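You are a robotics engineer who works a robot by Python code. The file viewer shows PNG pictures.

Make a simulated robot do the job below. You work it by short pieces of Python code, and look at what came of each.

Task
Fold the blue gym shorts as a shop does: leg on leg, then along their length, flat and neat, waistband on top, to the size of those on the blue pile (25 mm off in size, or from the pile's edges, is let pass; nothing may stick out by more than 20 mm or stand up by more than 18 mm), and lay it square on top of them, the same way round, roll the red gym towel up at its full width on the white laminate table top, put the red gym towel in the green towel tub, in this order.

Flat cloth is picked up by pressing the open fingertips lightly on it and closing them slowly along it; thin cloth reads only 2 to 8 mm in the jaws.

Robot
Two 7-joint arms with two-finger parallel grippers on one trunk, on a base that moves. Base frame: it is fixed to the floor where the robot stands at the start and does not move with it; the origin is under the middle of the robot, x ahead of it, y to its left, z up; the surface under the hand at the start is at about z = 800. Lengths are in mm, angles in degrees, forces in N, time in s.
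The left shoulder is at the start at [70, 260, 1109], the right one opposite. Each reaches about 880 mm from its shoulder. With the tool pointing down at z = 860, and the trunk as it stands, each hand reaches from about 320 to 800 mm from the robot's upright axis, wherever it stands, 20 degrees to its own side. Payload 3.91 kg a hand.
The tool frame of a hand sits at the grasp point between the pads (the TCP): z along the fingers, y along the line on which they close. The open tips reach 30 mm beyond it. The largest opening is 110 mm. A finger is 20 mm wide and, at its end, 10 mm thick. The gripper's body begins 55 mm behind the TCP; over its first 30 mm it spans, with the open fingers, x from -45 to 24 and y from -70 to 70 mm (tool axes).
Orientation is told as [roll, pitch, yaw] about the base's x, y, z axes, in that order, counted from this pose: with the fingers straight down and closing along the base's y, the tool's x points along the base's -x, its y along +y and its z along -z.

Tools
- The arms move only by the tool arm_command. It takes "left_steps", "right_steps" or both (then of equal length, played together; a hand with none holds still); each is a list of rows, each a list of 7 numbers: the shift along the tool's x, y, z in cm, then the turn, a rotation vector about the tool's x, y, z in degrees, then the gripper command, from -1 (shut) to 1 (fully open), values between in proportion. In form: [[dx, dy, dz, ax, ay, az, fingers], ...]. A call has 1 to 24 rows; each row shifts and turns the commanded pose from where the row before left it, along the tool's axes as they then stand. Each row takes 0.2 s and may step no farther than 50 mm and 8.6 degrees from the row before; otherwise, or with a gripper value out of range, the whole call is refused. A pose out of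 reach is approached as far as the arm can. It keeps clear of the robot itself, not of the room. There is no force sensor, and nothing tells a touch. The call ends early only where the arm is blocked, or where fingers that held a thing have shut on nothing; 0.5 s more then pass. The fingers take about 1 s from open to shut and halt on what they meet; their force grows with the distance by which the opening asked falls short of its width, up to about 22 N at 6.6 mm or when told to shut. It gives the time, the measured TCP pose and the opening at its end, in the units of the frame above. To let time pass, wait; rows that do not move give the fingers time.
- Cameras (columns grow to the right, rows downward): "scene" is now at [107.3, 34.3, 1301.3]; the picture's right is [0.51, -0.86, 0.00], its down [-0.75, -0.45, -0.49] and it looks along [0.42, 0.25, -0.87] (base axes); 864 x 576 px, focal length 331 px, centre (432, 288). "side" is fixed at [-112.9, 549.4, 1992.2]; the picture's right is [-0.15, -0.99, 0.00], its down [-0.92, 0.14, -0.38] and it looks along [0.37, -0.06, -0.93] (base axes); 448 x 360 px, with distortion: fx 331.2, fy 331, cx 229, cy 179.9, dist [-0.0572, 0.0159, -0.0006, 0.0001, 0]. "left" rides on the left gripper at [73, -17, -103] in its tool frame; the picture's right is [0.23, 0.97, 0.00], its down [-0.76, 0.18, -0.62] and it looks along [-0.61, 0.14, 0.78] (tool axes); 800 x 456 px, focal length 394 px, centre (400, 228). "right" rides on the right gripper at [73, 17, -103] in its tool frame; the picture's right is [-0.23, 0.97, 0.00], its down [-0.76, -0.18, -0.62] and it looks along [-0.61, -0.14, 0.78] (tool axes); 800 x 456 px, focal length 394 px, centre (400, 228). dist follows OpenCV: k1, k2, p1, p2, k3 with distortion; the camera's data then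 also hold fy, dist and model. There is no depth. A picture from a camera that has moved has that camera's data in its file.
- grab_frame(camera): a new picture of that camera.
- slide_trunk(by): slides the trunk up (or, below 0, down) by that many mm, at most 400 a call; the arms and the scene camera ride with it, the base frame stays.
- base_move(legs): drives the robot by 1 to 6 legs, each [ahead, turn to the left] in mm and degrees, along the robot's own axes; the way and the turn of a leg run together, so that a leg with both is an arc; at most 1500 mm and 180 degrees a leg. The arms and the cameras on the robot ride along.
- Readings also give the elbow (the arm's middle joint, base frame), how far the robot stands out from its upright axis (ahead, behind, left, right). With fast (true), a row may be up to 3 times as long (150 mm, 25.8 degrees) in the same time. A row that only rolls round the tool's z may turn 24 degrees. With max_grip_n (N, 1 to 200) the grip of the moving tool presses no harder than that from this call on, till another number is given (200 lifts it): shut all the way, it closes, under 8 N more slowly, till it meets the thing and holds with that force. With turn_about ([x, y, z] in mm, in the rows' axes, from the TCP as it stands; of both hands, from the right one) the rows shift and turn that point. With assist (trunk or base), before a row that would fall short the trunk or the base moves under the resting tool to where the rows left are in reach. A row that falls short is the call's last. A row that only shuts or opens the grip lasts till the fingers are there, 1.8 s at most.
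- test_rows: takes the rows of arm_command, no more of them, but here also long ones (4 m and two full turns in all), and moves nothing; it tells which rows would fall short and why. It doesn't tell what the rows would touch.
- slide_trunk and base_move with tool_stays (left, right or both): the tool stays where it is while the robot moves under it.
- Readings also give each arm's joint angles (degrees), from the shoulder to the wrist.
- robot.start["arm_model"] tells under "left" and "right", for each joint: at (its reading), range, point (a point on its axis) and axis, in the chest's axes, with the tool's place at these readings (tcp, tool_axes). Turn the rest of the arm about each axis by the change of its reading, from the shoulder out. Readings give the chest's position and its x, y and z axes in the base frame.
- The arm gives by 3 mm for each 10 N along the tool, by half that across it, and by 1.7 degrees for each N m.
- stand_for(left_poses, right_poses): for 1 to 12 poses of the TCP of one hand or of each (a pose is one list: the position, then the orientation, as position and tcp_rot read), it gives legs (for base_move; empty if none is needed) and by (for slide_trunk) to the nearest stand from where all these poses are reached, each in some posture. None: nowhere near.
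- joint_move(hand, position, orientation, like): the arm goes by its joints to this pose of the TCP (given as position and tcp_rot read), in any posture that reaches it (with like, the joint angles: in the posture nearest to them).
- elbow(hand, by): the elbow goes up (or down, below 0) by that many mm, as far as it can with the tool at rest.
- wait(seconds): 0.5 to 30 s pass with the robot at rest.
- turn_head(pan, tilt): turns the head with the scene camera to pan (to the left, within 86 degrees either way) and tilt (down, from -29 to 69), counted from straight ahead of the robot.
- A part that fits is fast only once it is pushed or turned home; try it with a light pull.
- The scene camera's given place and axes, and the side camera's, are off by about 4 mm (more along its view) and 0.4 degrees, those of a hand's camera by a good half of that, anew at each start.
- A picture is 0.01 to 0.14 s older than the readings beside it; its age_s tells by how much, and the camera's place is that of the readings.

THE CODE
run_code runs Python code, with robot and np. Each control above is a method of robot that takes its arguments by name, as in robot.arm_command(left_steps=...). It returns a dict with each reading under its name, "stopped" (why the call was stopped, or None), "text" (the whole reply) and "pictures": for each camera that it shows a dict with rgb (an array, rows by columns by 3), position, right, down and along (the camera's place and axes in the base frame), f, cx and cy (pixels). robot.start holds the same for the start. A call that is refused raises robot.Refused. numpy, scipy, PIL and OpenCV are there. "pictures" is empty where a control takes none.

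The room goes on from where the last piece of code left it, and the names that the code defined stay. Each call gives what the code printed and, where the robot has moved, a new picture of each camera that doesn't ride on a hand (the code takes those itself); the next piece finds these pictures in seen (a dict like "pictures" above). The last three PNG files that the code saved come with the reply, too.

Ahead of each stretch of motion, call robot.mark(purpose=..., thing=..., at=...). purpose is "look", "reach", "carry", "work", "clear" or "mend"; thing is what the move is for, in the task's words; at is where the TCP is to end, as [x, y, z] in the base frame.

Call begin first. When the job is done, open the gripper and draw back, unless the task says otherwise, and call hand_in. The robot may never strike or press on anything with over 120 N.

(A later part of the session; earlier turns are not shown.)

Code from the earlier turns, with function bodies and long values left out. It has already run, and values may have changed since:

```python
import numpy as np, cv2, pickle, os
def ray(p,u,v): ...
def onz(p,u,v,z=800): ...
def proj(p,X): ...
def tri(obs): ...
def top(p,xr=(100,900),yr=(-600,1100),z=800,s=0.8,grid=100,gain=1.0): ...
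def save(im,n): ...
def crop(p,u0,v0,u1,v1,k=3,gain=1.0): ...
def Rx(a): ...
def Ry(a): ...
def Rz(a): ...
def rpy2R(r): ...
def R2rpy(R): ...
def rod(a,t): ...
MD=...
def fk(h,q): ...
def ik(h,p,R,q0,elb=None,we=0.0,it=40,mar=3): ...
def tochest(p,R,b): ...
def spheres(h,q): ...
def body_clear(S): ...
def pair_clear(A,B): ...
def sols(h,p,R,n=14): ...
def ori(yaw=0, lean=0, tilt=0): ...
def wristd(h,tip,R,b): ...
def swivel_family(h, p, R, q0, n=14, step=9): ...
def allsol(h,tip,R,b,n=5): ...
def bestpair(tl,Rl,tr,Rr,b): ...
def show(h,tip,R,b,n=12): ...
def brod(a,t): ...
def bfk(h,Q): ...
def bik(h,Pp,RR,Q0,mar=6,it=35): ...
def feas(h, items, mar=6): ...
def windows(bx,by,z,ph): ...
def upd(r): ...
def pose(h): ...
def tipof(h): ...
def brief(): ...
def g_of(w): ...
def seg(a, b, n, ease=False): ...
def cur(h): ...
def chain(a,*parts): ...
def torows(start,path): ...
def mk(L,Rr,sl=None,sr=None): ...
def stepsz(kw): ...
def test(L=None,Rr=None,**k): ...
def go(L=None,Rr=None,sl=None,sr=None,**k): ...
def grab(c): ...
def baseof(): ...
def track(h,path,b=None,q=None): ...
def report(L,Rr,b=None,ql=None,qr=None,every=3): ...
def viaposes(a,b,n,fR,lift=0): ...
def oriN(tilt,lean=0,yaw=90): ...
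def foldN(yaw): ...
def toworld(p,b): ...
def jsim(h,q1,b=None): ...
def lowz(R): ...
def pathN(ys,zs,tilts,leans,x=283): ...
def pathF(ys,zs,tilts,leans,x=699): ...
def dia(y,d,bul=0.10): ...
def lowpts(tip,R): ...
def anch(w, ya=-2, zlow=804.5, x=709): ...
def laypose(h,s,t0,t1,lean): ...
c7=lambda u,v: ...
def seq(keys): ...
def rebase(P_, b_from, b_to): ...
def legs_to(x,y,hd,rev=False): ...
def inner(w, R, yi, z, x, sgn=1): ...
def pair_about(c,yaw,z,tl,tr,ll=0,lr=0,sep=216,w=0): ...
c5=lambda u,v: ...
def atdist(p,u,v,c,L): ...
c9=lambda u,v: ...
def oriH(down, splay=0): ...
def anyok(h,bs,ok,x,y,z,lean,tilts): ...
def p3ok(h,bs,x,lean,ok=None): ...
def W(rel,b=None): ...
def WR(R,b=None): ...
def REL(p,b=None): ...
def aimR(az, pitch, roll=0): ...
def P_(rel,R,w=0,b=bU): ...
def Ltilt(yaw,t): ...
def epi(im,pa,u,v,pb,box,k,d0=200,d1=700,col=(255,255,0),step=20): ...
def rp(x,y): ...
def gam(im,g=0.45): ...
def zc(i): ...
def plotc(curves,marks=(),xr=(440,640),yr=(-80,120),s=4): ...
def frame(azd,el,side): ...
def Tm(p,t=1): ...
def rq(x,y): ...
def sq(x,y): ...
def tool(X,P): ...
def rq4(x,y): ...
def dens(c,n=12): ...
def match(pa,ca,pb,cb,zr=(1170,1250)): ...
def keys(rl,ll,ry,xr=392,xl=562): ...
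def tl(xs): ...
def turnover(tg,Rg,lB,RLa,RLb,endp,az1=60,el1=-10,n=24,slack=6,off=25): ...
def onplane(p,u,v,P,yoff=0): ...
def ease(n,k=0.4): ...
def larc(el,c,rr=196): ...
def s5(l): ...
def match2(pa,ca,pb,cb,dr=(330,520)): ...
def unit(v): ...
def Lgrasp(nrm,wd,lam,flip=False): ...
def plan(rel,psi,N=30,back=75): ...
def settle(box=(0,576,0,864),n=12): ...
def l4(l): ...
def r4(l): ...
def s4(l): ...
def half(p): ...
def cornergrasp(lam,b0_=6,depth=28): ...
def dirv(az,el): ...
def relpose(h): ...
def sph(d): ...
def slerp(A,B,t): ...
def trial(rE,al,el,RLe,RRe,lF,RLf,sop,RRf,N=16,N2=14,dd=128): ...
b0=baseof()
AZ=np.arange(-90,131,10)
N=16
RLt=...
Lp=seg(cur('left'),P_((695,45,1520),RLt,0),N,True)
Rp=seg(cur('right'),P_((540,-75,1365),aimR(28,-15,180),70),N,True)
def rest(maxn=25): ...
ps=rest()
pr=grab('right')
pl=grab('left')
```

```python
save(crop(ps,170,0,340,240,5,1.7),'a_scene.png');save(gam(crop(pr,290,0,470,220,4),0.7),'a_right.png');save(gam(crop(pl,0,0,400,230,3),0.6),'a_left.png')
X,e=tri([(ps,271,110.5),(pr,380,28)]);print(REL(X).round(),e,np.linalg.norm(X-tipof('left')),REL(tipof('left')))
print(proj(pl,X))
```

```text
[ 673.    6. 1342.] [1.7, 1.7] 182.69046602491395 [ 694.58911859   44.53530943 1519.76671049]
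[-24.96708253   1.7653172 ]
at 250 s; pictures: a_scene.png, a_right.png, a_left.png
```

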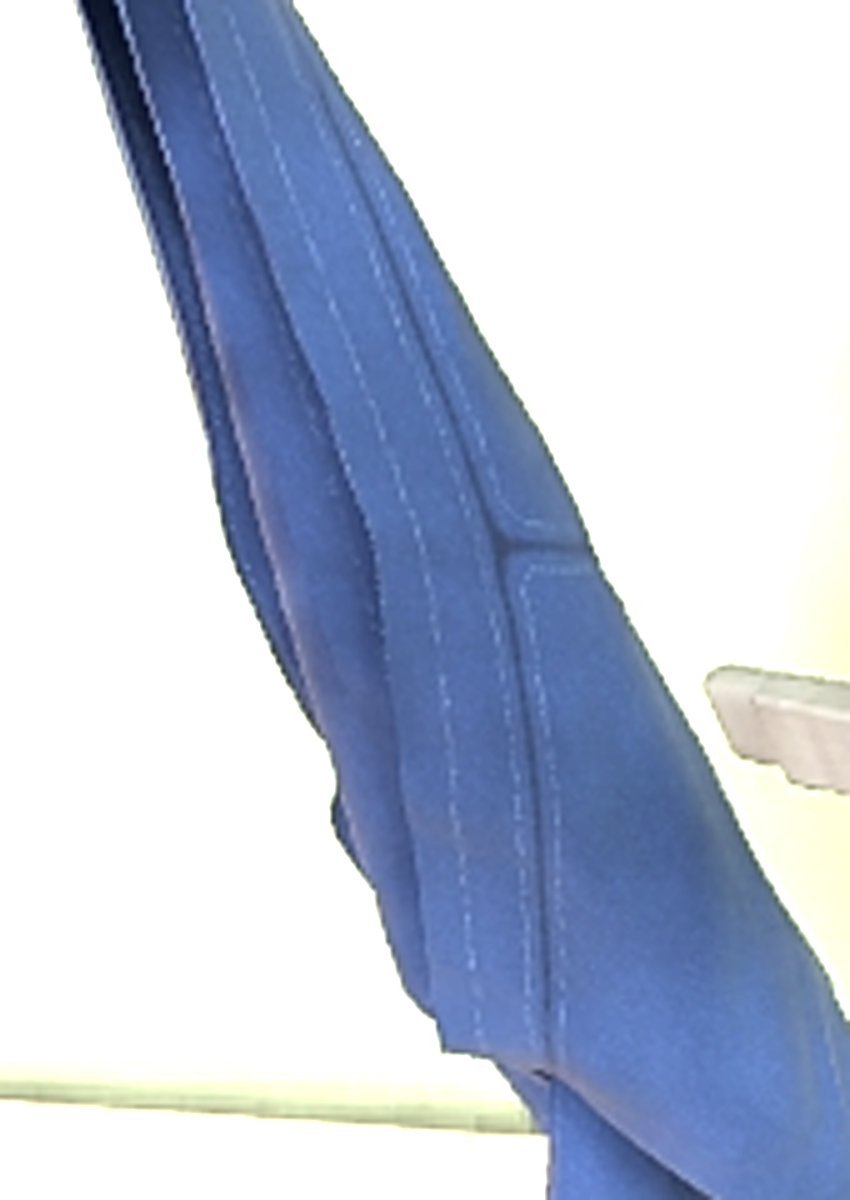

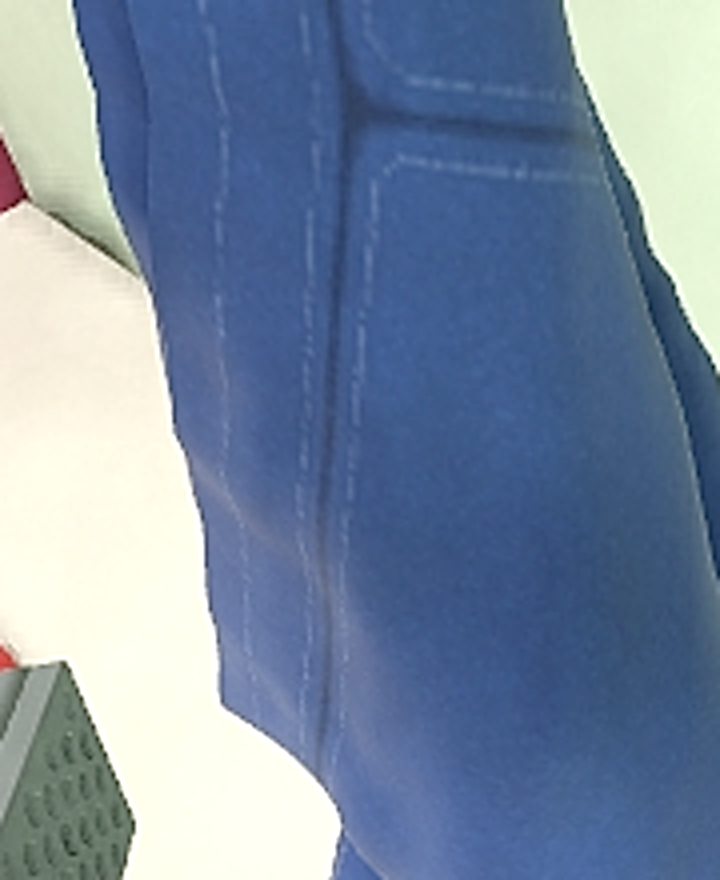

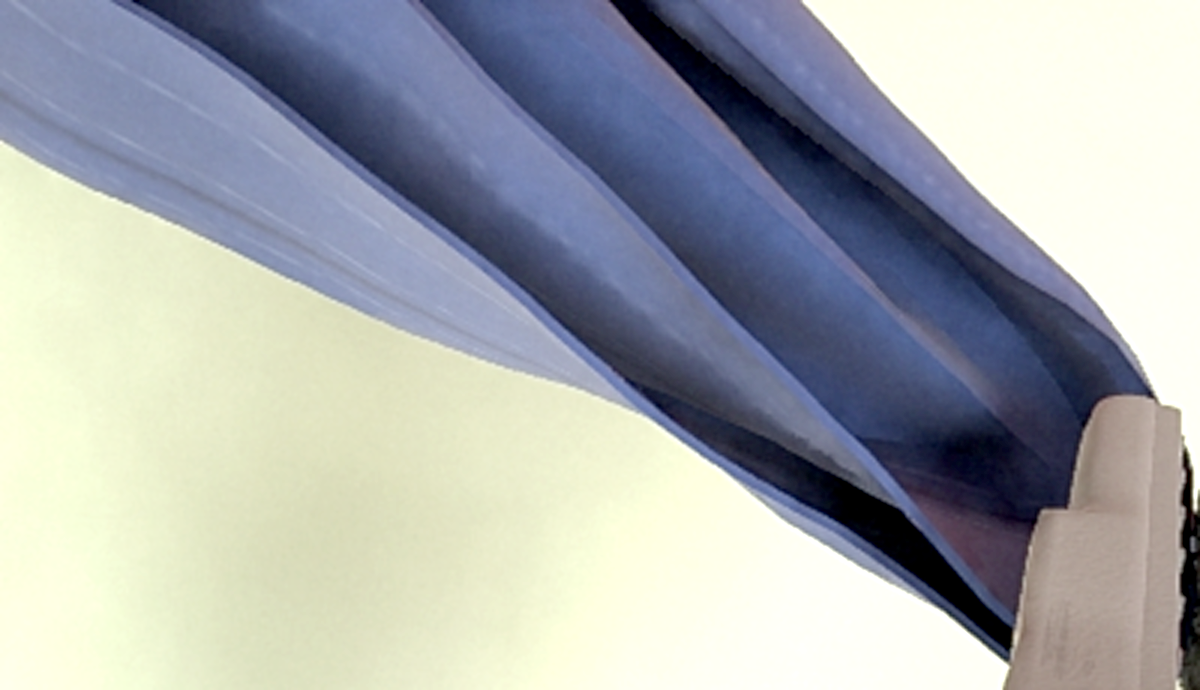

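```python
def s5(l): return [(170+x/5,y/5) for x,y in l]
def r4(l): return [(290+x/4,y/4) for x,y in l]
def l3(l): return [(x/3,y/3) for x,y in l]
Is=s5([(183,0),(215,120),(255,240),(305,360),(345,470),(375,540),(385,640),(402,770),(422,900),(440,1045)])
Os=s5([(117,0),(160,130),(195,250),(225,380),(255,500),(285,600),(315,700),(340,790),(378,890),(405,990)])
Ir=r4([(130,0),(148,70),(150,150),(148,270),(175,430),(205,530),(222,705)])
Or=r4([(72,0),(97,100),(110,200),(148,280)])
Il=l3([(135,0),(250,85),(370,180),(490,270),(600,375),(700,455),(830,525),(1005,655)])
Ol=l3([(415,0),(490,85),(590,175),(680,265),(780,365),(870,460),(1010,625)])
for nm,a,pb,b in [('I/r',Is,pr,Ir),('I/l',Is,pl,Il),('O/r',Os,pr,Or),('O/l',Os,pl,Ol)]:
    print(nm,[(REL(X).round().astype(int).tolist(),round(D)) for X,D in match2(ps,a,pb,b,dr=(480,760)) if D<6])
print(proj(grab('side'),X))
```

```text
I/r [([664, 38, 1358], 0), ([663, 47, 1331], 0), ([661, 59, 1293], 1), ([668, 74, 1243], 0), ([667, 92, 1186], 0)]
I/l [([665, 28, 1477], 1), ([661, 31, 1456], 1), ([661, 34, 1432], 2), ([662, 35, 1405], 1)]
O/r [([686, 72, 1337], 1), ([684, 77, 1307], 0)]
O/l [([667, 41, 1478], 1), ([669, 45, 1453], 0), ([669, 50, 1429], 0)]
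[416.01699473   4.25325734]
at 250 s; pictures: none, as the robot has not moved
```

```python
pd=grab('side')
X,e=tri([(ps,326,283),(pd,367,101)]);print(REL(X).round(),e)
X,e=tri([(ps,357,247),(pd,395,60)]);print(REL(X).round(),e)
for pos,az_,pit,ro in [((680,60,1510),0,-55,320),((660,60,1510),-5,-60,325),((690,40,1500),0,-52,330)]:
    Lp=seg(cur('left'),P_(pos,aimR(az_,pit,ro),0),12,True);print(pos,aimR(az_,pit,ro)[:,0].round(2))
    report(Lp,None,every=4);test(Lp,None)
```

```text
[636.  34. 956.] [4.7, 4.7]
[ 652.  -68. 1062.] [20.1, 20.1]
(680, 60, 1510) [-0.63  0.64 -0.44]
0 [139, 4, -113, 87, -66, -17, 101] 0 [125, 28, -113, 141, -48, -59, -14]  pair 142 body 35 92
4 [141, 0, -117, 78, -65, 1, 108] 0 [125, 28, -113, 141, -48, -59, -14]  pair 153 body 27 92
8 [142, -3, -122, 65, -65, 22, 113] 0 [125, 28, -113, 141, -48, -59, -14]  pair 172 body 20 92
11 [142, -5, -126, 58, -65, 33, 115] 0 [125, 28, -113, 141, -48, -59, -14]  pair 184 body 15 92
left_steps 12 max mm 1.7 max deg 5.0
every row is in reach
(660, 60, 1510) [-0.66  0.63 -0.41]
0 [139, 4, -113, 88, -66, -16, 101] 0 [125, 28, -113, 141, -48, -59, -14]  pair 143 body 35 92
4 [142, 1, -117, 78, -65, 4, 108] 0 [125, 28, -113, 141, -48, -59, -14]  pair 151 body 28 92
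8 [143, -3, -123, 66, -65, 28, 113] 0 [125, 28, -113, 141, -48, -59, -14]  pair 170 body 21 92
11 [143, -4, -127, 58, -65, 41, 116] 0 [125, 28, -113, 141, -48, -59, -14]  pair 183 body 17 92
left_steps 12 max mm 2.9 max deg 5.4
every row is in reach
(690, 40, 1500) [-0.68  0.5  -0.53]
0 [138, 4, -113, 87, -66, -17, 101] 0 [125, 28, -113, 141, -48, -59, -14]  pair 140 body 34 92
4 [141, -1, -117, 78, -65, -1, 113] 0 [125, 28, -113, 141, -48, -59, -14]  pair 147 body 24 92
8 [140, -5, -121, 65, -66, 18, 123] 0 [125, 28, -113, 141, -48, -59, -14]  pair 163 body 16 92
11 [140, -6, -124, 58, -65, 28, 127] 0 [125, 28, -113, 141, -48, -59, -14]  pair 174 body 13 92
left_steps 12 max mm 1.0 max deg 5.6
every row is in reach
at 250 s; pictures: scene, side
```

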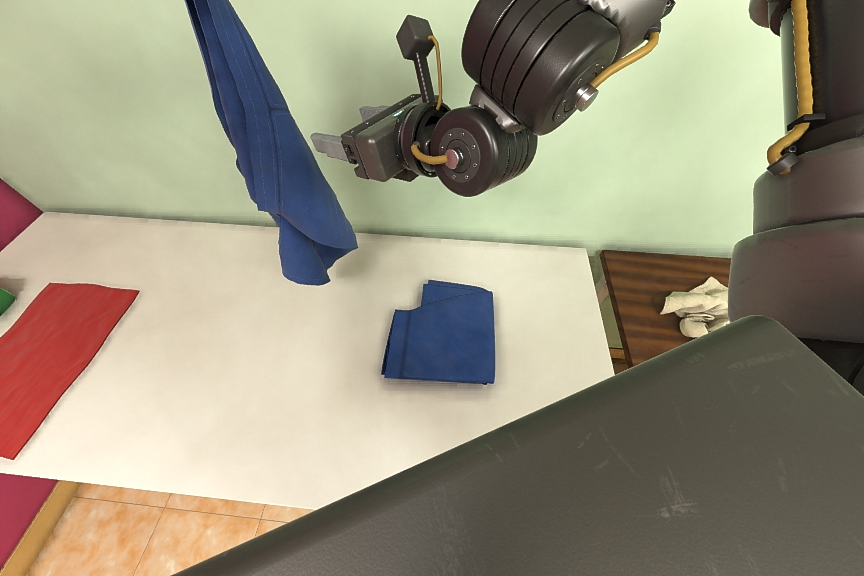

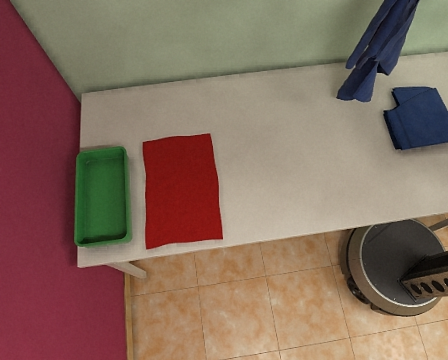

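```python
Lp=seg(cur('left'),P_((665,55,1500),aimR(0,-60,335),0),14,True)
report(Lp,None,every=6);rr=test(Lp,None)
if 'every row' in rr['text']:
    robot.mark(purpose='mend',thing='blue gym shorts',at=[float(x) for x in Lp[-1][0]-30*Lp[-1][1][:,2]])
    r=go(Lp,None)
```

```text
0 [139, 3, -113, 88, -66, -17, 101] 0 [125, 28, -113, 141, -48, -59, -14]  pair 141 body 34 92
6 [143, -3, -120, 74, -66, 11, 118] 0 [125, 28, -113, 141, -48, -59, -14]  pair 151 body 20 92
12 [142, -7, -128, 58, -66, 38, 129] 0 [125, 28, -113, 141, -48, -59, -14]  pair 177 body 12 92
13 [142, -7, -129, 56, -66, 41, 130] 0 [125, 28, -113, 141, -48, -59, -14]  pair 180 body 11 92
left_steps 14 max mm 1.8 max deg 5.5
every row is in reach
left tip - aim [-0.   0.1  0.4]
t 253.8 stopped None base [3.4, -404.4, 27.6] chest z 1398.1
  left tip [ 567.2  -47.5 1500.4] rot [13.8, -26.8, -0.7] w 3.0 q [139.6, -7.2, -123.9, 52.1, -72.9, 37.3, 124.1]
  right tip [ 516.7 -220.4 1364.8] rot [0.8, 74.8, -123.4] w 69.6 q [125.6, 27.9, -113.3, 141.3, -48.4, -58.6, -14.2]
at 254 s; pictures: scene, side
```

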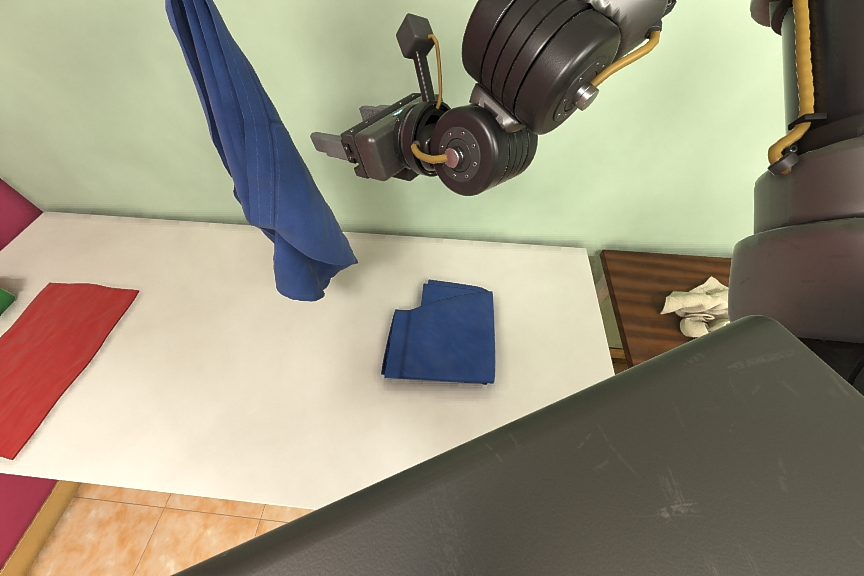

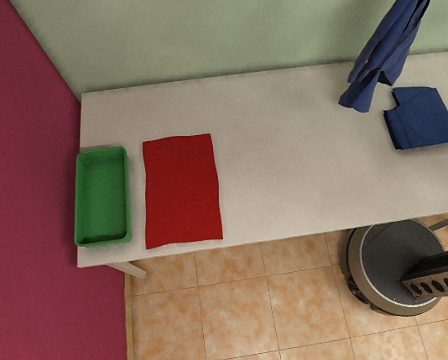

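```python
ps=rest(); pr=grab('right'); pl=grab('left')
save(crop(ps,170,0,370,300,4,1.7),'a_scene.png'); save(gam(crop(pr,200,0,600,310,3),0.6),'a_right.png'); save(gam(pl['rgb'],0.6),'a_left.png')
```

```text
rest 2 0
at 256 s; pictures: a_scene.png, a_right.png, a_left.png
```

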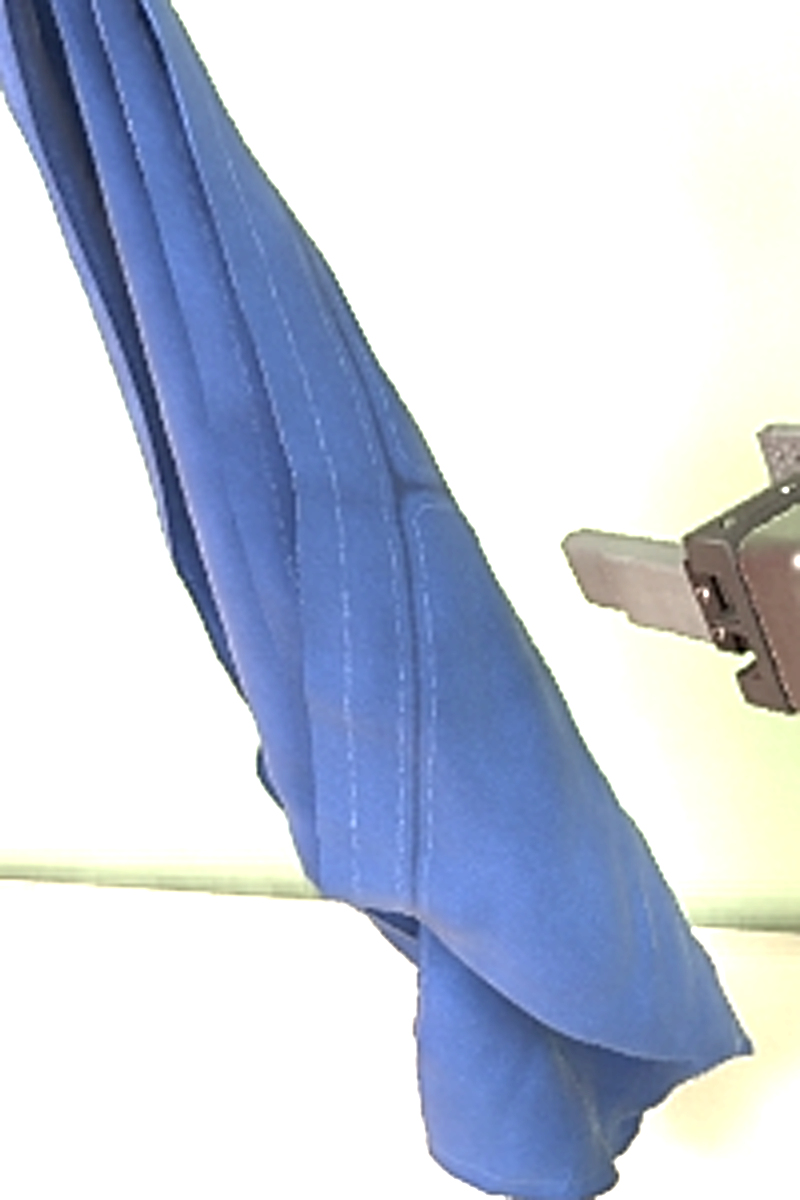

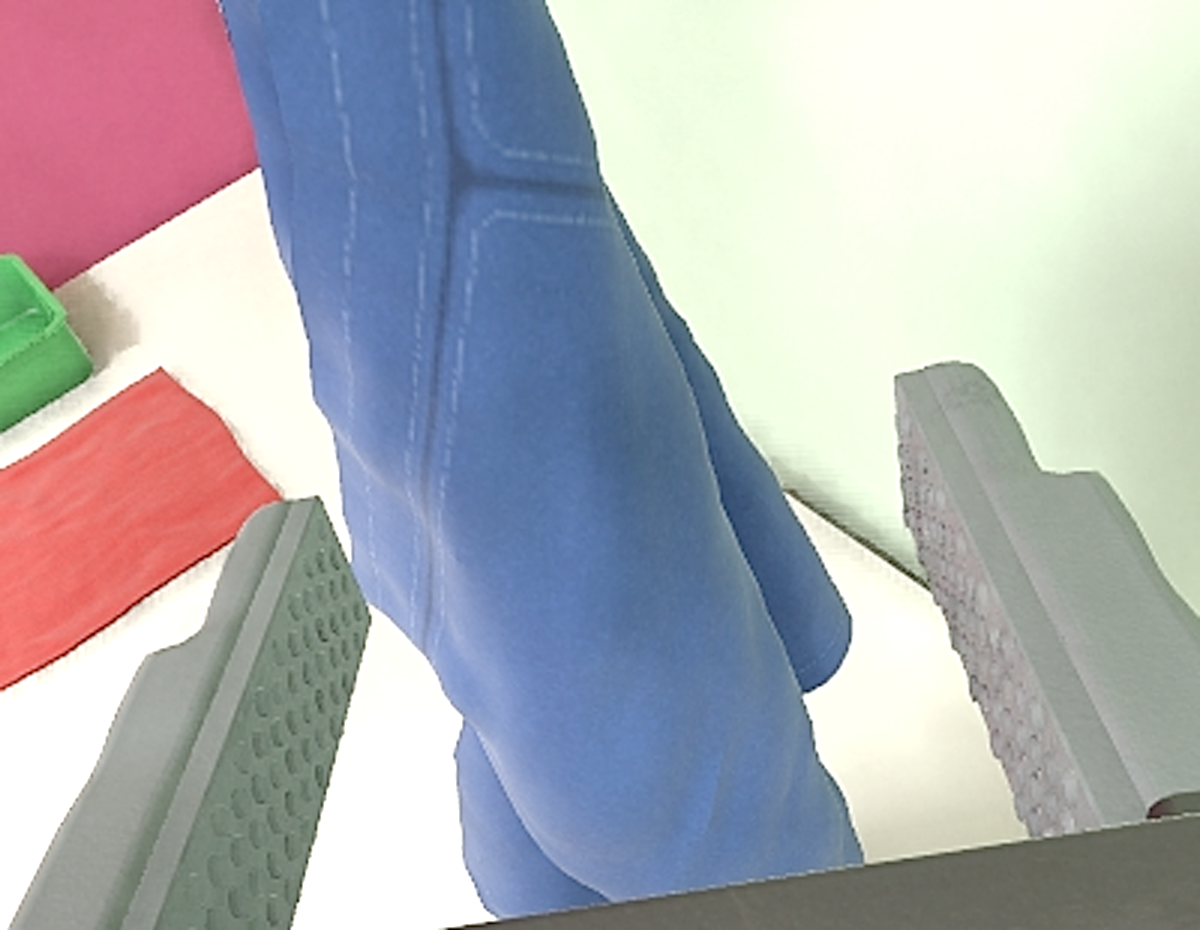

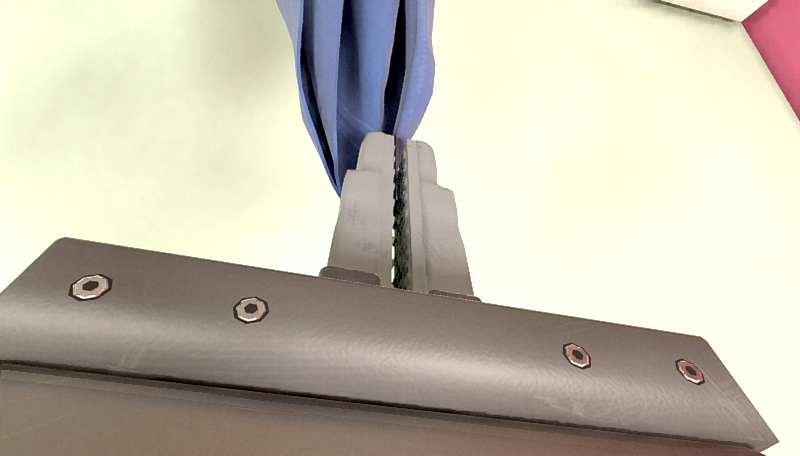

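```python
def s4(l): return [(170+x/4,y/4) for x,y in l]
T,e=tri([(ps,*s4([(402,487)])[0]),(pr,*rq(462,178))]);print('T',REL(T).round(),e,np.linalg.norm(T-tipof('left')))
Is=s4([(240,320),(272,410),(295,480),(302,600),(308,720),(320,885)])
Ir=[rq(*p) for p in [(250,0),(272,90),(290,180),(300,290),(316,400),(345,520),(372,605)]]
print([(REL(X).round().astype(int).tolist(),round(D)) for X,D in match2(ps,Is,pr,Ir,dr=(480,760)) if D<6])
def Llean(beta,gam_,alpha): return Rz(beta)@Ry(-gam_)@Rz(-beta)@aimR(alpha+180,-90)
BE=np.arange(0,181,15)
for pos in [(560,60,1450),(560,140,1450),(620,140,1450),(500,100,1450),(560,200,1450),(620,200,1450),(560,140,1380),(620,140,1380)]:
    for g_ in (10,25):
        ok=feas('left',[(W(pos),WR(Llean(b_,g_,140)),b0) for b_ in BE]);print(pos,g_,''.join('#' if o else '.' for o in ok),end='   ')
    ok=feas('right',[(W(np.array(pos)+[-35,-15,-170]),WR(aimR(a,-10,180)),b0) for a in AZ]);print('R min az',AZ[ok].min() if ok.any() else None)
```

```text
T [ 642.   10. 1340.] [2.3, 2.3] 167.64904473647715
[([633, 40, 1379], 1), ([630, 42, 1358], 1), ([629, 58, 1317], 1), ([630, 77, 1269], 2), ([640, 108, 1185], 1)]
(560, 60, 1450) 10 ##...........   (560, 60, 1450) 25 ##...........   R min az 20
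(560, 140, 1450) 10 #####........   (560, 140, 1450) 25 ####.........   R min az 10
(620, 140, 1450) 10 ##...........   (620, 140, 1450) 25 ###..........   R min az 0
(500, 100, 1450) 10 ######......#   (500, 100, 1450) 25 ####.........   R min az 30
(560, 200, 1450) 10 #####........   (560, 200, 1450) 25 #####........   R min az 10
(620, 200, 1450) 10 ##...........   (620, 200, 1450) 25 ####.........   R min az 0
(560, 140, 1380) 10 #########....   (560, 140, 1380) 25 #####........   R min az 10
(620, 140, 1380) 10 #####........   (620, 140, 1380) 25 ####.........   R min az 0
at 256 s; pictures: none, as the robot has not moved
```

```python
def bluemask(p):
    im=p['rgb'].astype(int);return ((im[...,2]-im[...,0])>14)&(im[...,2]>=im[...,1])&(im.sum(2)<480)
def carve(pics_,xr,yr,zr,st=6,dil=1):
    G=np.stack(np.meshgrid(np.arange(*xr,st),np.arange(*yr,st),np.arange(*zr,st),indexing='ij'),-1).reshape(-1,3).astype(float)
    ok=np.ones(len(G),bool)
    for p in pics_:
        m=cv2.dilate(bluemask(p).astype(np.uint8),np.ones((2*dil+1,2*dil+1),np.uint8));uv=proj(p,G);u=np.floor(uv[:,0]).astype(int);v=np.floor(uv[:,1]).astype(int)
        ins=(u>=0)&(u<m.shape[1])&(v>=0)&(v<m.shape[0]);o=np.ones(len(G),bool);o[ins]=m[v[ins],u[ins]]>0;ok&=o
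    return G[ok]
pd=grab('side')
V=carve([ps,pd],(400,750),(-200,120),(800,1300))
for z in range(800,1000,18):
    s_=V[(V[:,2]>=z)&(V[:,2]<z+18)];print(z,len(s_),s_.min(0)[:2] if len(s_) else '',s_.max(0)[:2] if len(s_) else '')
save(crop(pd,310,0,448,140,6,1.5),'a_side.png')
```

```text
800 0  
818 0  
836 17 [616. -98.] [724. -26.]
854 132 [ 592. -104.] [730. -20.]
872 331 [ 568. -110.] [724.  -8.]
890 569 [ 544. -122.] [724.  -2.]
908 828 [ 526. -128.] [724.  10.]
926 1089 [ 514. -134.] [718.  16.]
944 1366 [ 502. -140.] [718.  28.]
962 1571 [ 490. -140.] [712.  34.]
980 1628 [ 484. -152.] [706.  34.]
998 1605 [ 472. -158.] [706.  28.]
at 256 s; pictures: a_side.png
```

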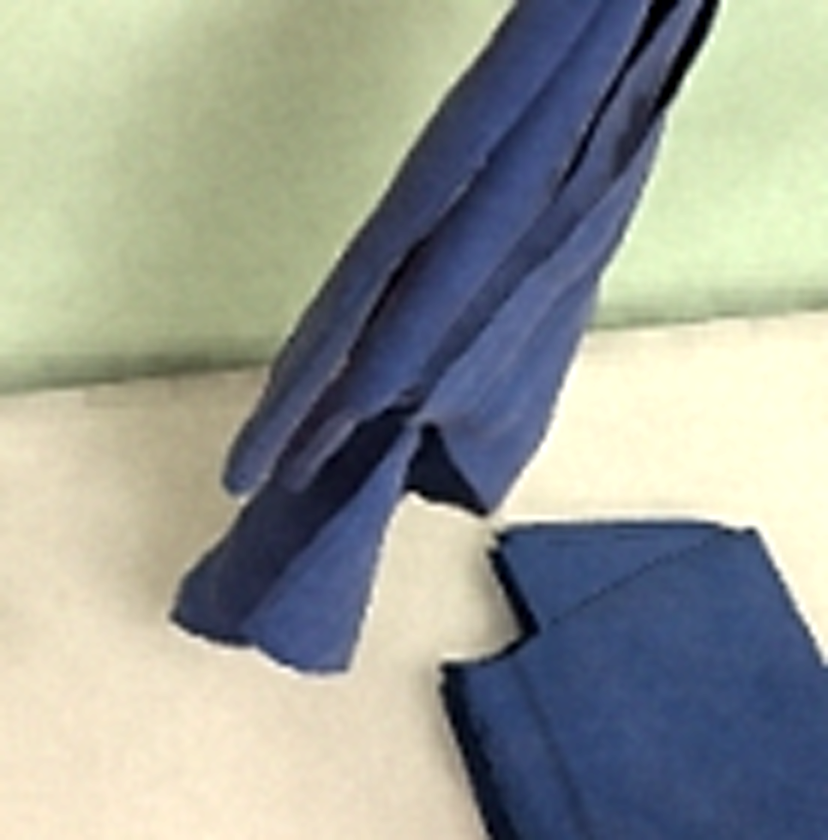

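```python
for pos,be,ga,al in [((570,150,1450),50,24,170),((560,170,1450),60,22,175),((540,150,1450),65,22,180),((540,190,1450),70,22,185)]:
    Lp=seg(cur('left'),P_(pos,Llean(be,ga,al),0),10,True)
    a=track('left',Lp);print(pos,be,a[-1][0].round(),round(max(e for q,e in a)),round(body_clear(spheres('left',a[-1][0]))));rr=robot.test_rows(**mk(Lp,None));print(rr['text'][:200])
    for azr in (0,10,20):
        Rg=aimR(azr,-12,180);tg=np.array(pos)+[-30,-25,-170]
        Rp=seg(cur('right'),P_(tg-70*Rg[:,2],Rg,70),8)+seg(P_(tg-70*Rg[:,2],Rg,70),P_(tg,Rg,70),3)
        c=track('right',Rp);print('   R',azr,c[-1][0].round(),round(max(e for q,e in c)),round(min(body_clear(spheres('right',q)) for q,e in c)),round(pair_clear(spheres('left',a[-1][0]),spheres('right',c[-1][0]))))
```

```text
(570, 150, 1450) 50 [ 150.   -6. -138.   79.  -72.   48.  144.] 0 16
every row is in reach
   R 0 [ 121.  -21. -114.  103.  -82.  -43.   36.] 114 -19 61
   R 10 [ 119.  -21. -115.  107.  -82.  -50.   35.] 83 -18 78
   R 20 [ 118.  -21. -117.  112.  -82.  -58.   37.] 82 -17 100
(560, 170, 1450) 60 [ 148.   -5. -138.   77.  -78.   50.  142.] 0 18
every row is in reach
   R 0 [ 119.  -21. -112.  102.  -82.  -44.   33.] 125 -19 61
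   R 10 [ 117.  -21. -112.  105.  -82.  -51.   31.] 93 -19 77
   R 20 [ 116.  -21. -114.  109.  -82.  -58.   32.] 93 -17 98
(540, 150, 1450) 65 [ 150.   -8. -138.   78.  -77.   54.  149.] 0 12
every row is in reach
   R 0 [ 125.  -21. -113.  109.  -82.  -39.   40.] 126 -20 54
   R 10 [ 123.  -21. -114.  112.  -82.  -47.   39.] 107 -19 69
   R 20 [ 121.  -21. -116.  116.  -82.  -56.   39.] 113 -17 88
(540, 190, 1450) 70 [ 151.   -5. -142.   81.  -76.   54.  151.] 0 19
every row is in reach
   R 0 [ 119.  -21. -109.  102.  -82.  -44.   31.] 140 -20 58
   R 10 [ 116.  -21. -109.  104.  -82.  -52.   28.] 108 -19 71
   R 20 [  77.   -6.  -92.  114.   -3. -100.  -89.] 108 -17 120
at 256 s; pictures: scene, side
```

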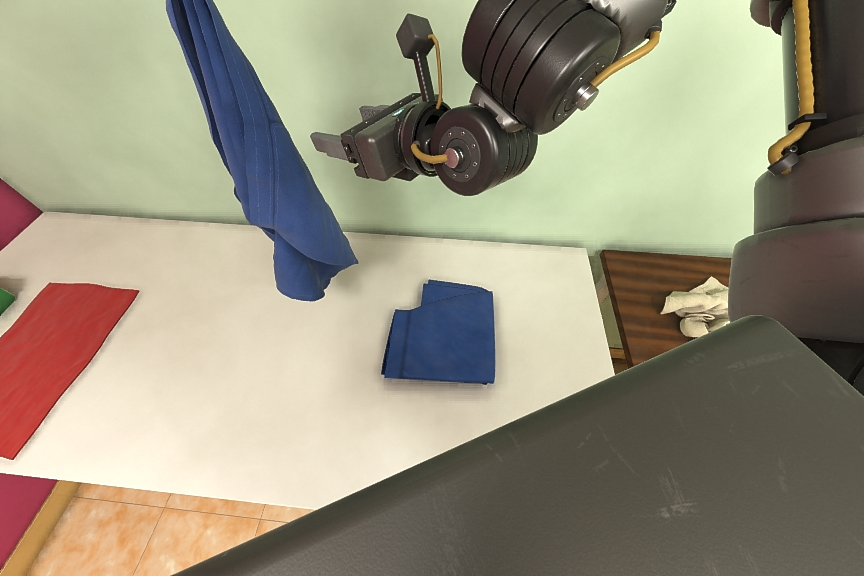

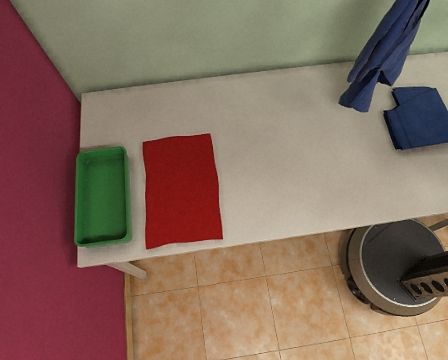

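```python
def summ(h,path,q=None):
    a=track(h,path,None,q);return a[-1][0],'q %s err %d body %d'%(a[-1][0].round().astype(int).tolist(),max(e for q,e in a),min(body_clear(spheres(h,q)) for q,e in a))
lp,lR=relpose('left');rp_,rR=relpose('right')
print('negative way')
for pos,be,ga in [((470,40,1460),-150,25),((450,0,1460),-140,28),((430,20,1460),-165,22)]:
    Lp=[P_(lp+(np.array(pos)-lp)*t,Llean(be*t,30+(ga-30)*t,152+be*t),0) for t in ease(24,0.2)]
    ql,txt=summ('left',Lp);print(pos,be,txt)
    for azr in (100,115,130):
        tg=np.array(pos)+[15,-25,-170]
        Rp=[P_(rp_+(tg-80*aimR(azr,-12)[:,2]-rp_)*t+np.array([0,-60,0])*np.sin(np.pi*t),aimR(28+(azr-28)*t,-12,180),70) for t in ease(16)]
        Rp+=seg(Rp[-1],P_(tg,aimR(azr,-12,180),70),3)
        qr,txt=summ('right',Rp);print('   R',azr,txt,round(pair_clear(spheres('left',ql),spheres('right',qr))))
print('positive way: all postures')
def allik(h,P_w,b=None,mar=3,nseed=300):
    b=b or baseof();m=MD[h];p,Rc=tochest(P_w[0]-30*P_w[1][:,2],P_w[1],b)
    Q0=np.random.uniform(m['rng'][:,0],m['rng'][:,1],(nseed,7));Q,e=bik(h,np.repeat(p[None],nseed,0),np.repeat(Rc[None],nseed,0),Q0,mar)
    Q=Q[e<1];Q=np.array([q for q in Q if body_clear(spheres(h,q))>8]);return Q
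for ro in (180,0):
  for azr in (5,20):
    Q=allik('right',P_((540,125,1280),aimR(azr,-8,ro),0))
    if len(Q): Q=Q[np.argsort(Q[:,0])];print(ro,azr,[q.round().astype(int).tolist() for q in Q[np.linspace(0,len(Q)-1,4).astype(int)]])
    else: print(ro,azr,'none')
```

```text
negative way
(470, 40, 1460) -150 q [145, 1, -134, 75, -40, 88, 4] err 0 body 18
   R 100 q [81, 38, -84, 107, -20, 29, -104] err 0 body 112 125
   R 115 q [85, 32, -88, 93, -24, 50, -112] err 0 body 106 123
   R 130 q [92, 23, -99, 79, -22, 71, -118] err 0 body 92 120
(450, 0, 1460) -140 q [142, 6, -121, 79, -41, 80, 22] err 0 body 17
   R 100 q [81, 45, -85, 112, -19, 31, -105] err 0 body 110 127
   R 115 q [85, 38, -88, 100, -25, 51, -112] err 0 body 115 125
   R 130 q [92, 30, -98, 87, -25, 70, -120] err 0 body 103 122
(430, 20, 1460) -165 q [150, -2, -132, 80, -38, 88, -5] err 0 body 18
   R 100 q [81, 44, -85, 116, -18, 25, -103] err 0 body 107 121
   R 115 q [84, 38, -87, 104, -23, 46, -110] err 0 body 114 120
   R 130 q [90, 29, -94, 91, -26, 65, -118] err 0 body 102 117
positive way: all postures
180 5 [[73, -7, -86, 108, -26, -112, -72], [73, -7, -86, 108, -25, -112, -72], [77, -7, -92, 109, -13, -111, -77], [90, -10, -111, 108, 26, -112, -92]]
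180 20 [[60, -7, -63, 113, -81, -102, -47], [68, -3, -73, 115, -60, -99, 306], [84, 1, -99, 117, -7, -96, -77], [107, -17, -141, 113, 81, -102, -113]]
0 5 [[73, -7, -85, 108, -26, -112, 108], [73, -7, -86, 108, -25, -112, 108], [76, -7, -91, 109, -15, -112, 104], [90, -10, -111, 108, 25, -112, -272]]
0 20 [[60, -7, -63, 113, -81, -102, 493], [62, -6, -65, 113, -76, -101, 132], [85, 1, -101, 117, -3, -96, 102], [107, -17, -141, 113, 81, -102, 67]]
at 256 s; pictures: none, as the robot has not moved
```

```python
pos=np.array([470,60,1472.]);be=-150;N=24
Lp=[P_(lp+(pos-lp)*t+np.array([0,25,0])*np.sin(np.pi*t),Llean(be*t,30+(26-30)*t,152+be*t),0) for t in ease(N,0.25)]
so=np.array([555,-60,1335.])
Rp=[P_(rp_+(so-rp_)*t+np.array([10,-25,0])*np.sin(np.pi*t),aimR(28+(122-28)*t,-15+3*t,180),70+15*t) for t in ease(N,0.4)]
report(Lp,Rp,every=4);rr=test(Lp,Rp)
if 'every row' in rr['text']:
    robot.mark(purpose='mend',thing='blue gym shorts',at=[float(x) for x in Lp[-1][0]-30*Lp[-1][1][:,2]])
    r=go(Lp,Rp)
```

```text
0 [142, -4, -126, 60, -65, 38, 124] 0 [124, 33, -114, 141, -36, -57, -29] 0 pair 182 body 19 103
4 [143, 9, -119, 74, -59, 37, 109] 0 [105, 50, -99, 135, -20, -36, -68] 0 pair 207 body 46 134
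8 [142, 17, -116, 79, -56, 44, 86] 0 [95, 55, -90, 124, -16, -6, -84] 0 pair 222 body 64 142
12 [141, 18, -117, 78, -53, 58, 60] 0 [90, 52, -85, 109, -18, 23, -94] 0 pair 226 body 67 138
16 [142, 14, -124, 75, -51, 73, 34] 0 [90, 44, -85, 93, -24, 48, -104] 0 pair 217 body 58 127
20 [145, 7, -132, 74, -45, 85, 13] 0 [93, 34, -92, 78, -27, 68, -114] 0 pair 201 body 44 111
23 [147, 2, -137, 75, -39, 91, 2] 0 [96, 28, -99, 69, -25, 80, -117] 0 pair 192 body 34 100
left_steps 24 max mm 8.5 max deg 7.6
right_steps 24 max mm 5.0 max deg 4.7
every row is in reach
left tip - aim [ 0.5  0.2 -0.9]
right tip - aim [-0.3  0.6 -0.3]
t 261.6 stopped None base [3.4, -404.4, 27.6] chest z 1398.5
  left tip [ 392.6 -133.3 1471.1] rot [12.9, -22.7, -152.9] w 3.0 q [147.3, 4.2, -138.8, 76.9, -23.7, 90.1, 15.6]
  right tip [ 522.8 -199.9 1334.7] rot [0.7, 77.8, -29.9] w 84.6 q [96.6, 28.0, -102.3, 69.5, -15.5, 80.1, -110.5]
at 262 s; pictures: scene, side
```

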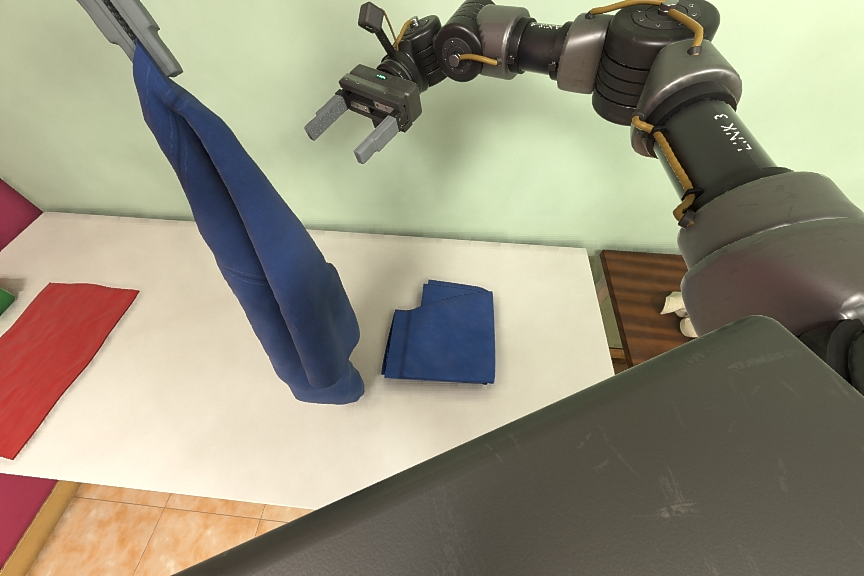

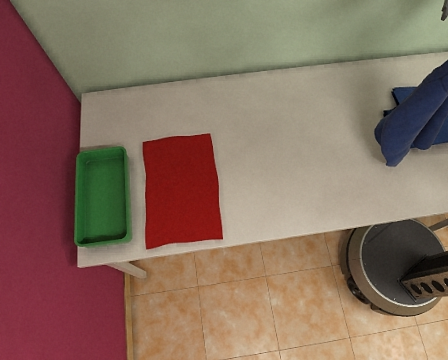

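```python
ps=rest(); pr=grab('right'); pl=grab('left')
save(crop(ps,100,0,450,400,2,1.7),'a_scene.png'); save(gam(crop(pr,200,0,600,310,3),0.6),'a_right.png'); save(gam(pl['rgb'],0.6),'a_left.png')
```

```text
rest 13 0
at 271 s; pictures: a_scene.png, a_right.png, a_left.png
```

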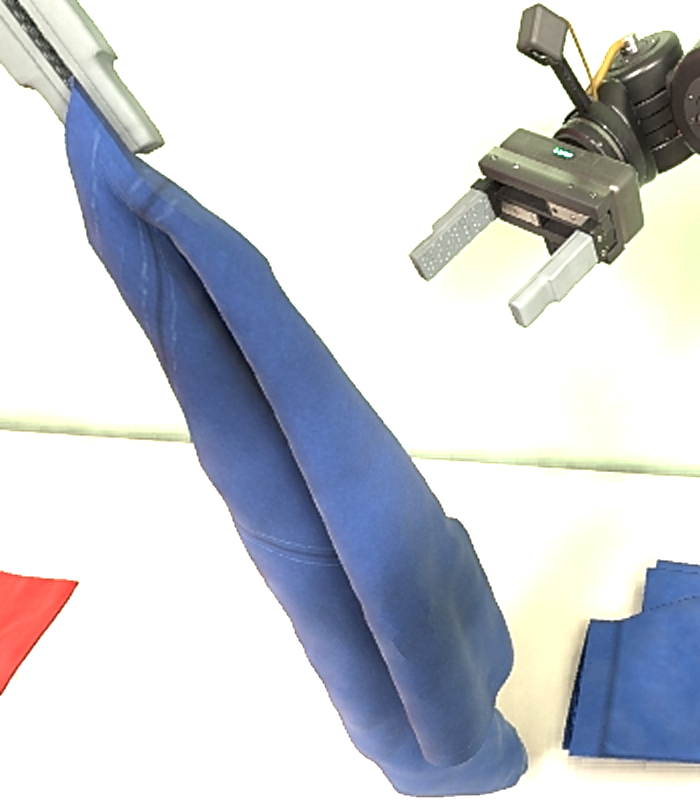

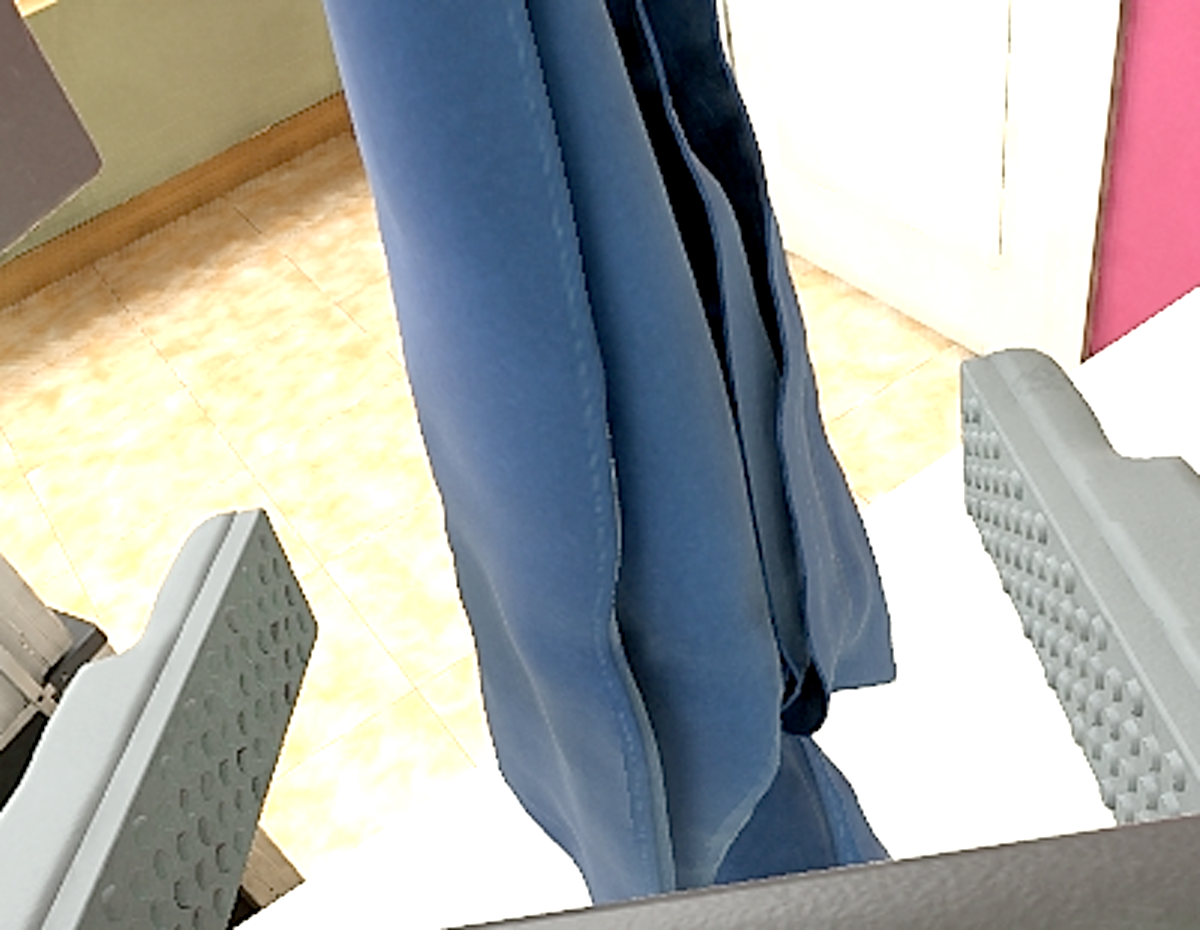

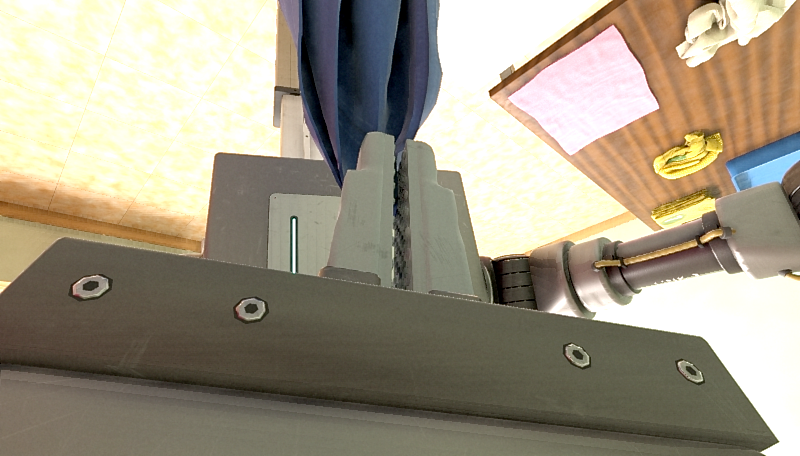

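```python
save(gam(crop(pr,380,0,520,260,4),0.5),'a_right.png'); save(gam(crop(pl,250,0,470,220,4),0.55),'a_left.png')
lnow=REL(tipof('left'))
def Tx(p): return lnow+Rz(-150)@(np.array(p,float)-[665,55,1500])
Pr=cur('right')
for nm,p in [('T',(642,10,1340)),('edge',(631,43,1352)),('edge2',(629,58,1317)),('end',(640,108,1185))]:
    X=W(Tx(p));print(nm,Tx(p).round(),tool(X,Pr),((proj(pr,X)-[380,0])*4).round(),((proj(pl,X)-[250,0])*4).round())
```

```text
T [ 468.  110. 1311.] [ 17.1  15.4 190.9] [141.  33.] [  96. -356.]
edge [ 494.   87. 1323.] [ 21.8  25.4 155.7] [202.  27.] [ 300. -496.]
edge2 [ 503.   75. 1288.] [-15.6  26.8 148.4] [252. 271.] [ 397. -694.]
end [ 519.   27. 1156.] [-155.1   13.9  127.8] [305. 960.] [  662. -1071.]
at 271 s; pictures: a_right.png, a_left.png
```

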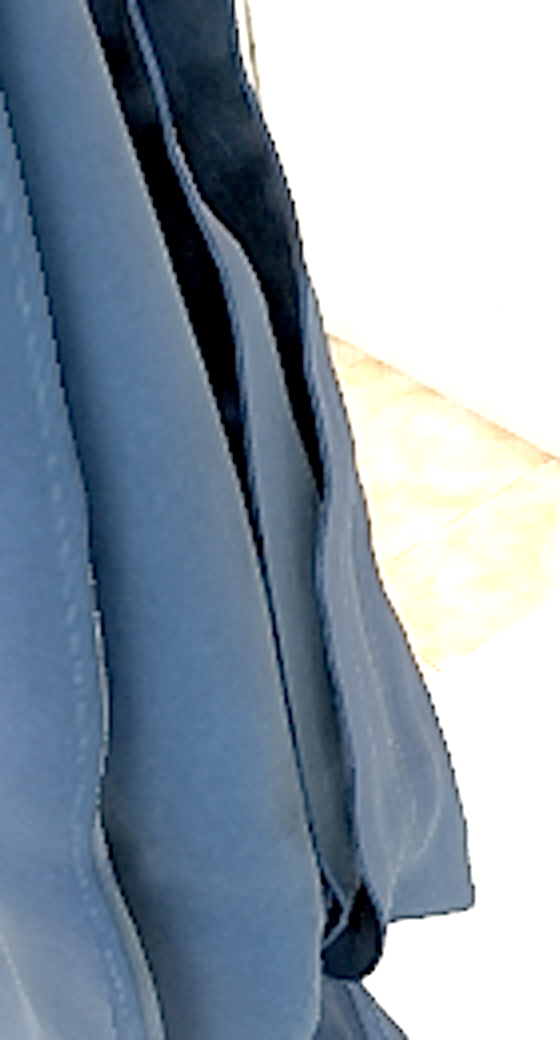

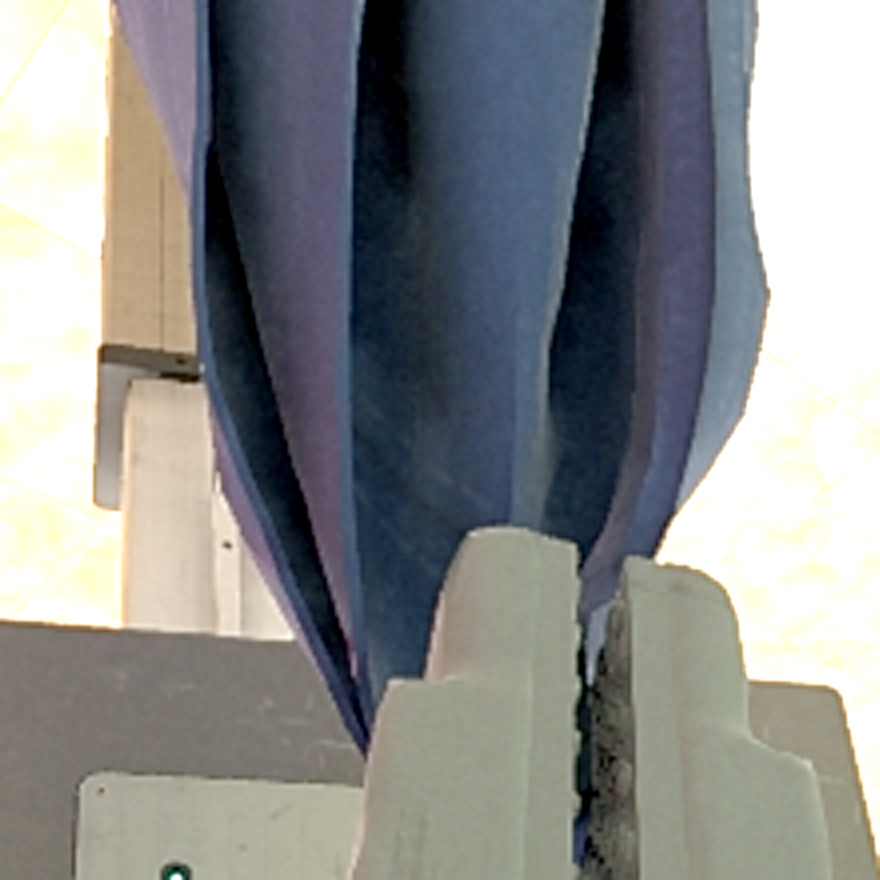

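```python
prA=pr
Rg=aimR(125,-15,180);mid=np.array([499,76,1322.])
pre=P_(mid-50*Rg[:,2],Rg,60)
Rp=seg(cur('right'),pre,7,True)
report(None,Rp,every=6)
robot.mark(purpose='reach',thing='blue gym shorts: centre of the waistband',at=[float(x) for x in W(mid+5*Rg[:,2])])
r=go(None,Rp)
ps=rest(); pr=grab('right'); pl=grab('left')
save(gam(crop(pr,280,0,520,300,4),0.5),'a_right.png');save(crop(ps,130,60,400,400,3,1.7),'a_scene.png')
```

```text
0 [147, 4, -139, 77, -24, 90, 16]  [97, 28, -102, 70, -16, 79, -110] 0 pair 184 body 38 100
6 [147, 4, -139, 77, -24, 90, 16]  [97, 19, -99, 72, -18, 71, -109] 0 pair 117 body 38 86
right tip - aim [ 0.1 -0.4  0.6]
t 272.9 stopped None base [3.4, -404.4, 27.6] chest z 1398.5
  left tip [ 392.  -133.2 1471.3] rot [12.9, -22.7, -152.8] w 3.0 q [147.3, 4.3, -138.8, 77.1, -23.8, 90.0, 15.7]
  right tip [ 453.4 -128.5 1335.5] rot [-0.2, 75.2, -27.7] w 59.5 q [96.9, 19.2, -100.3, 72.1, -15.4, 71.6, -107.4]
rest 3 0
at 274 s; pictures: scene, side, a_right.png, a_scene.png
```

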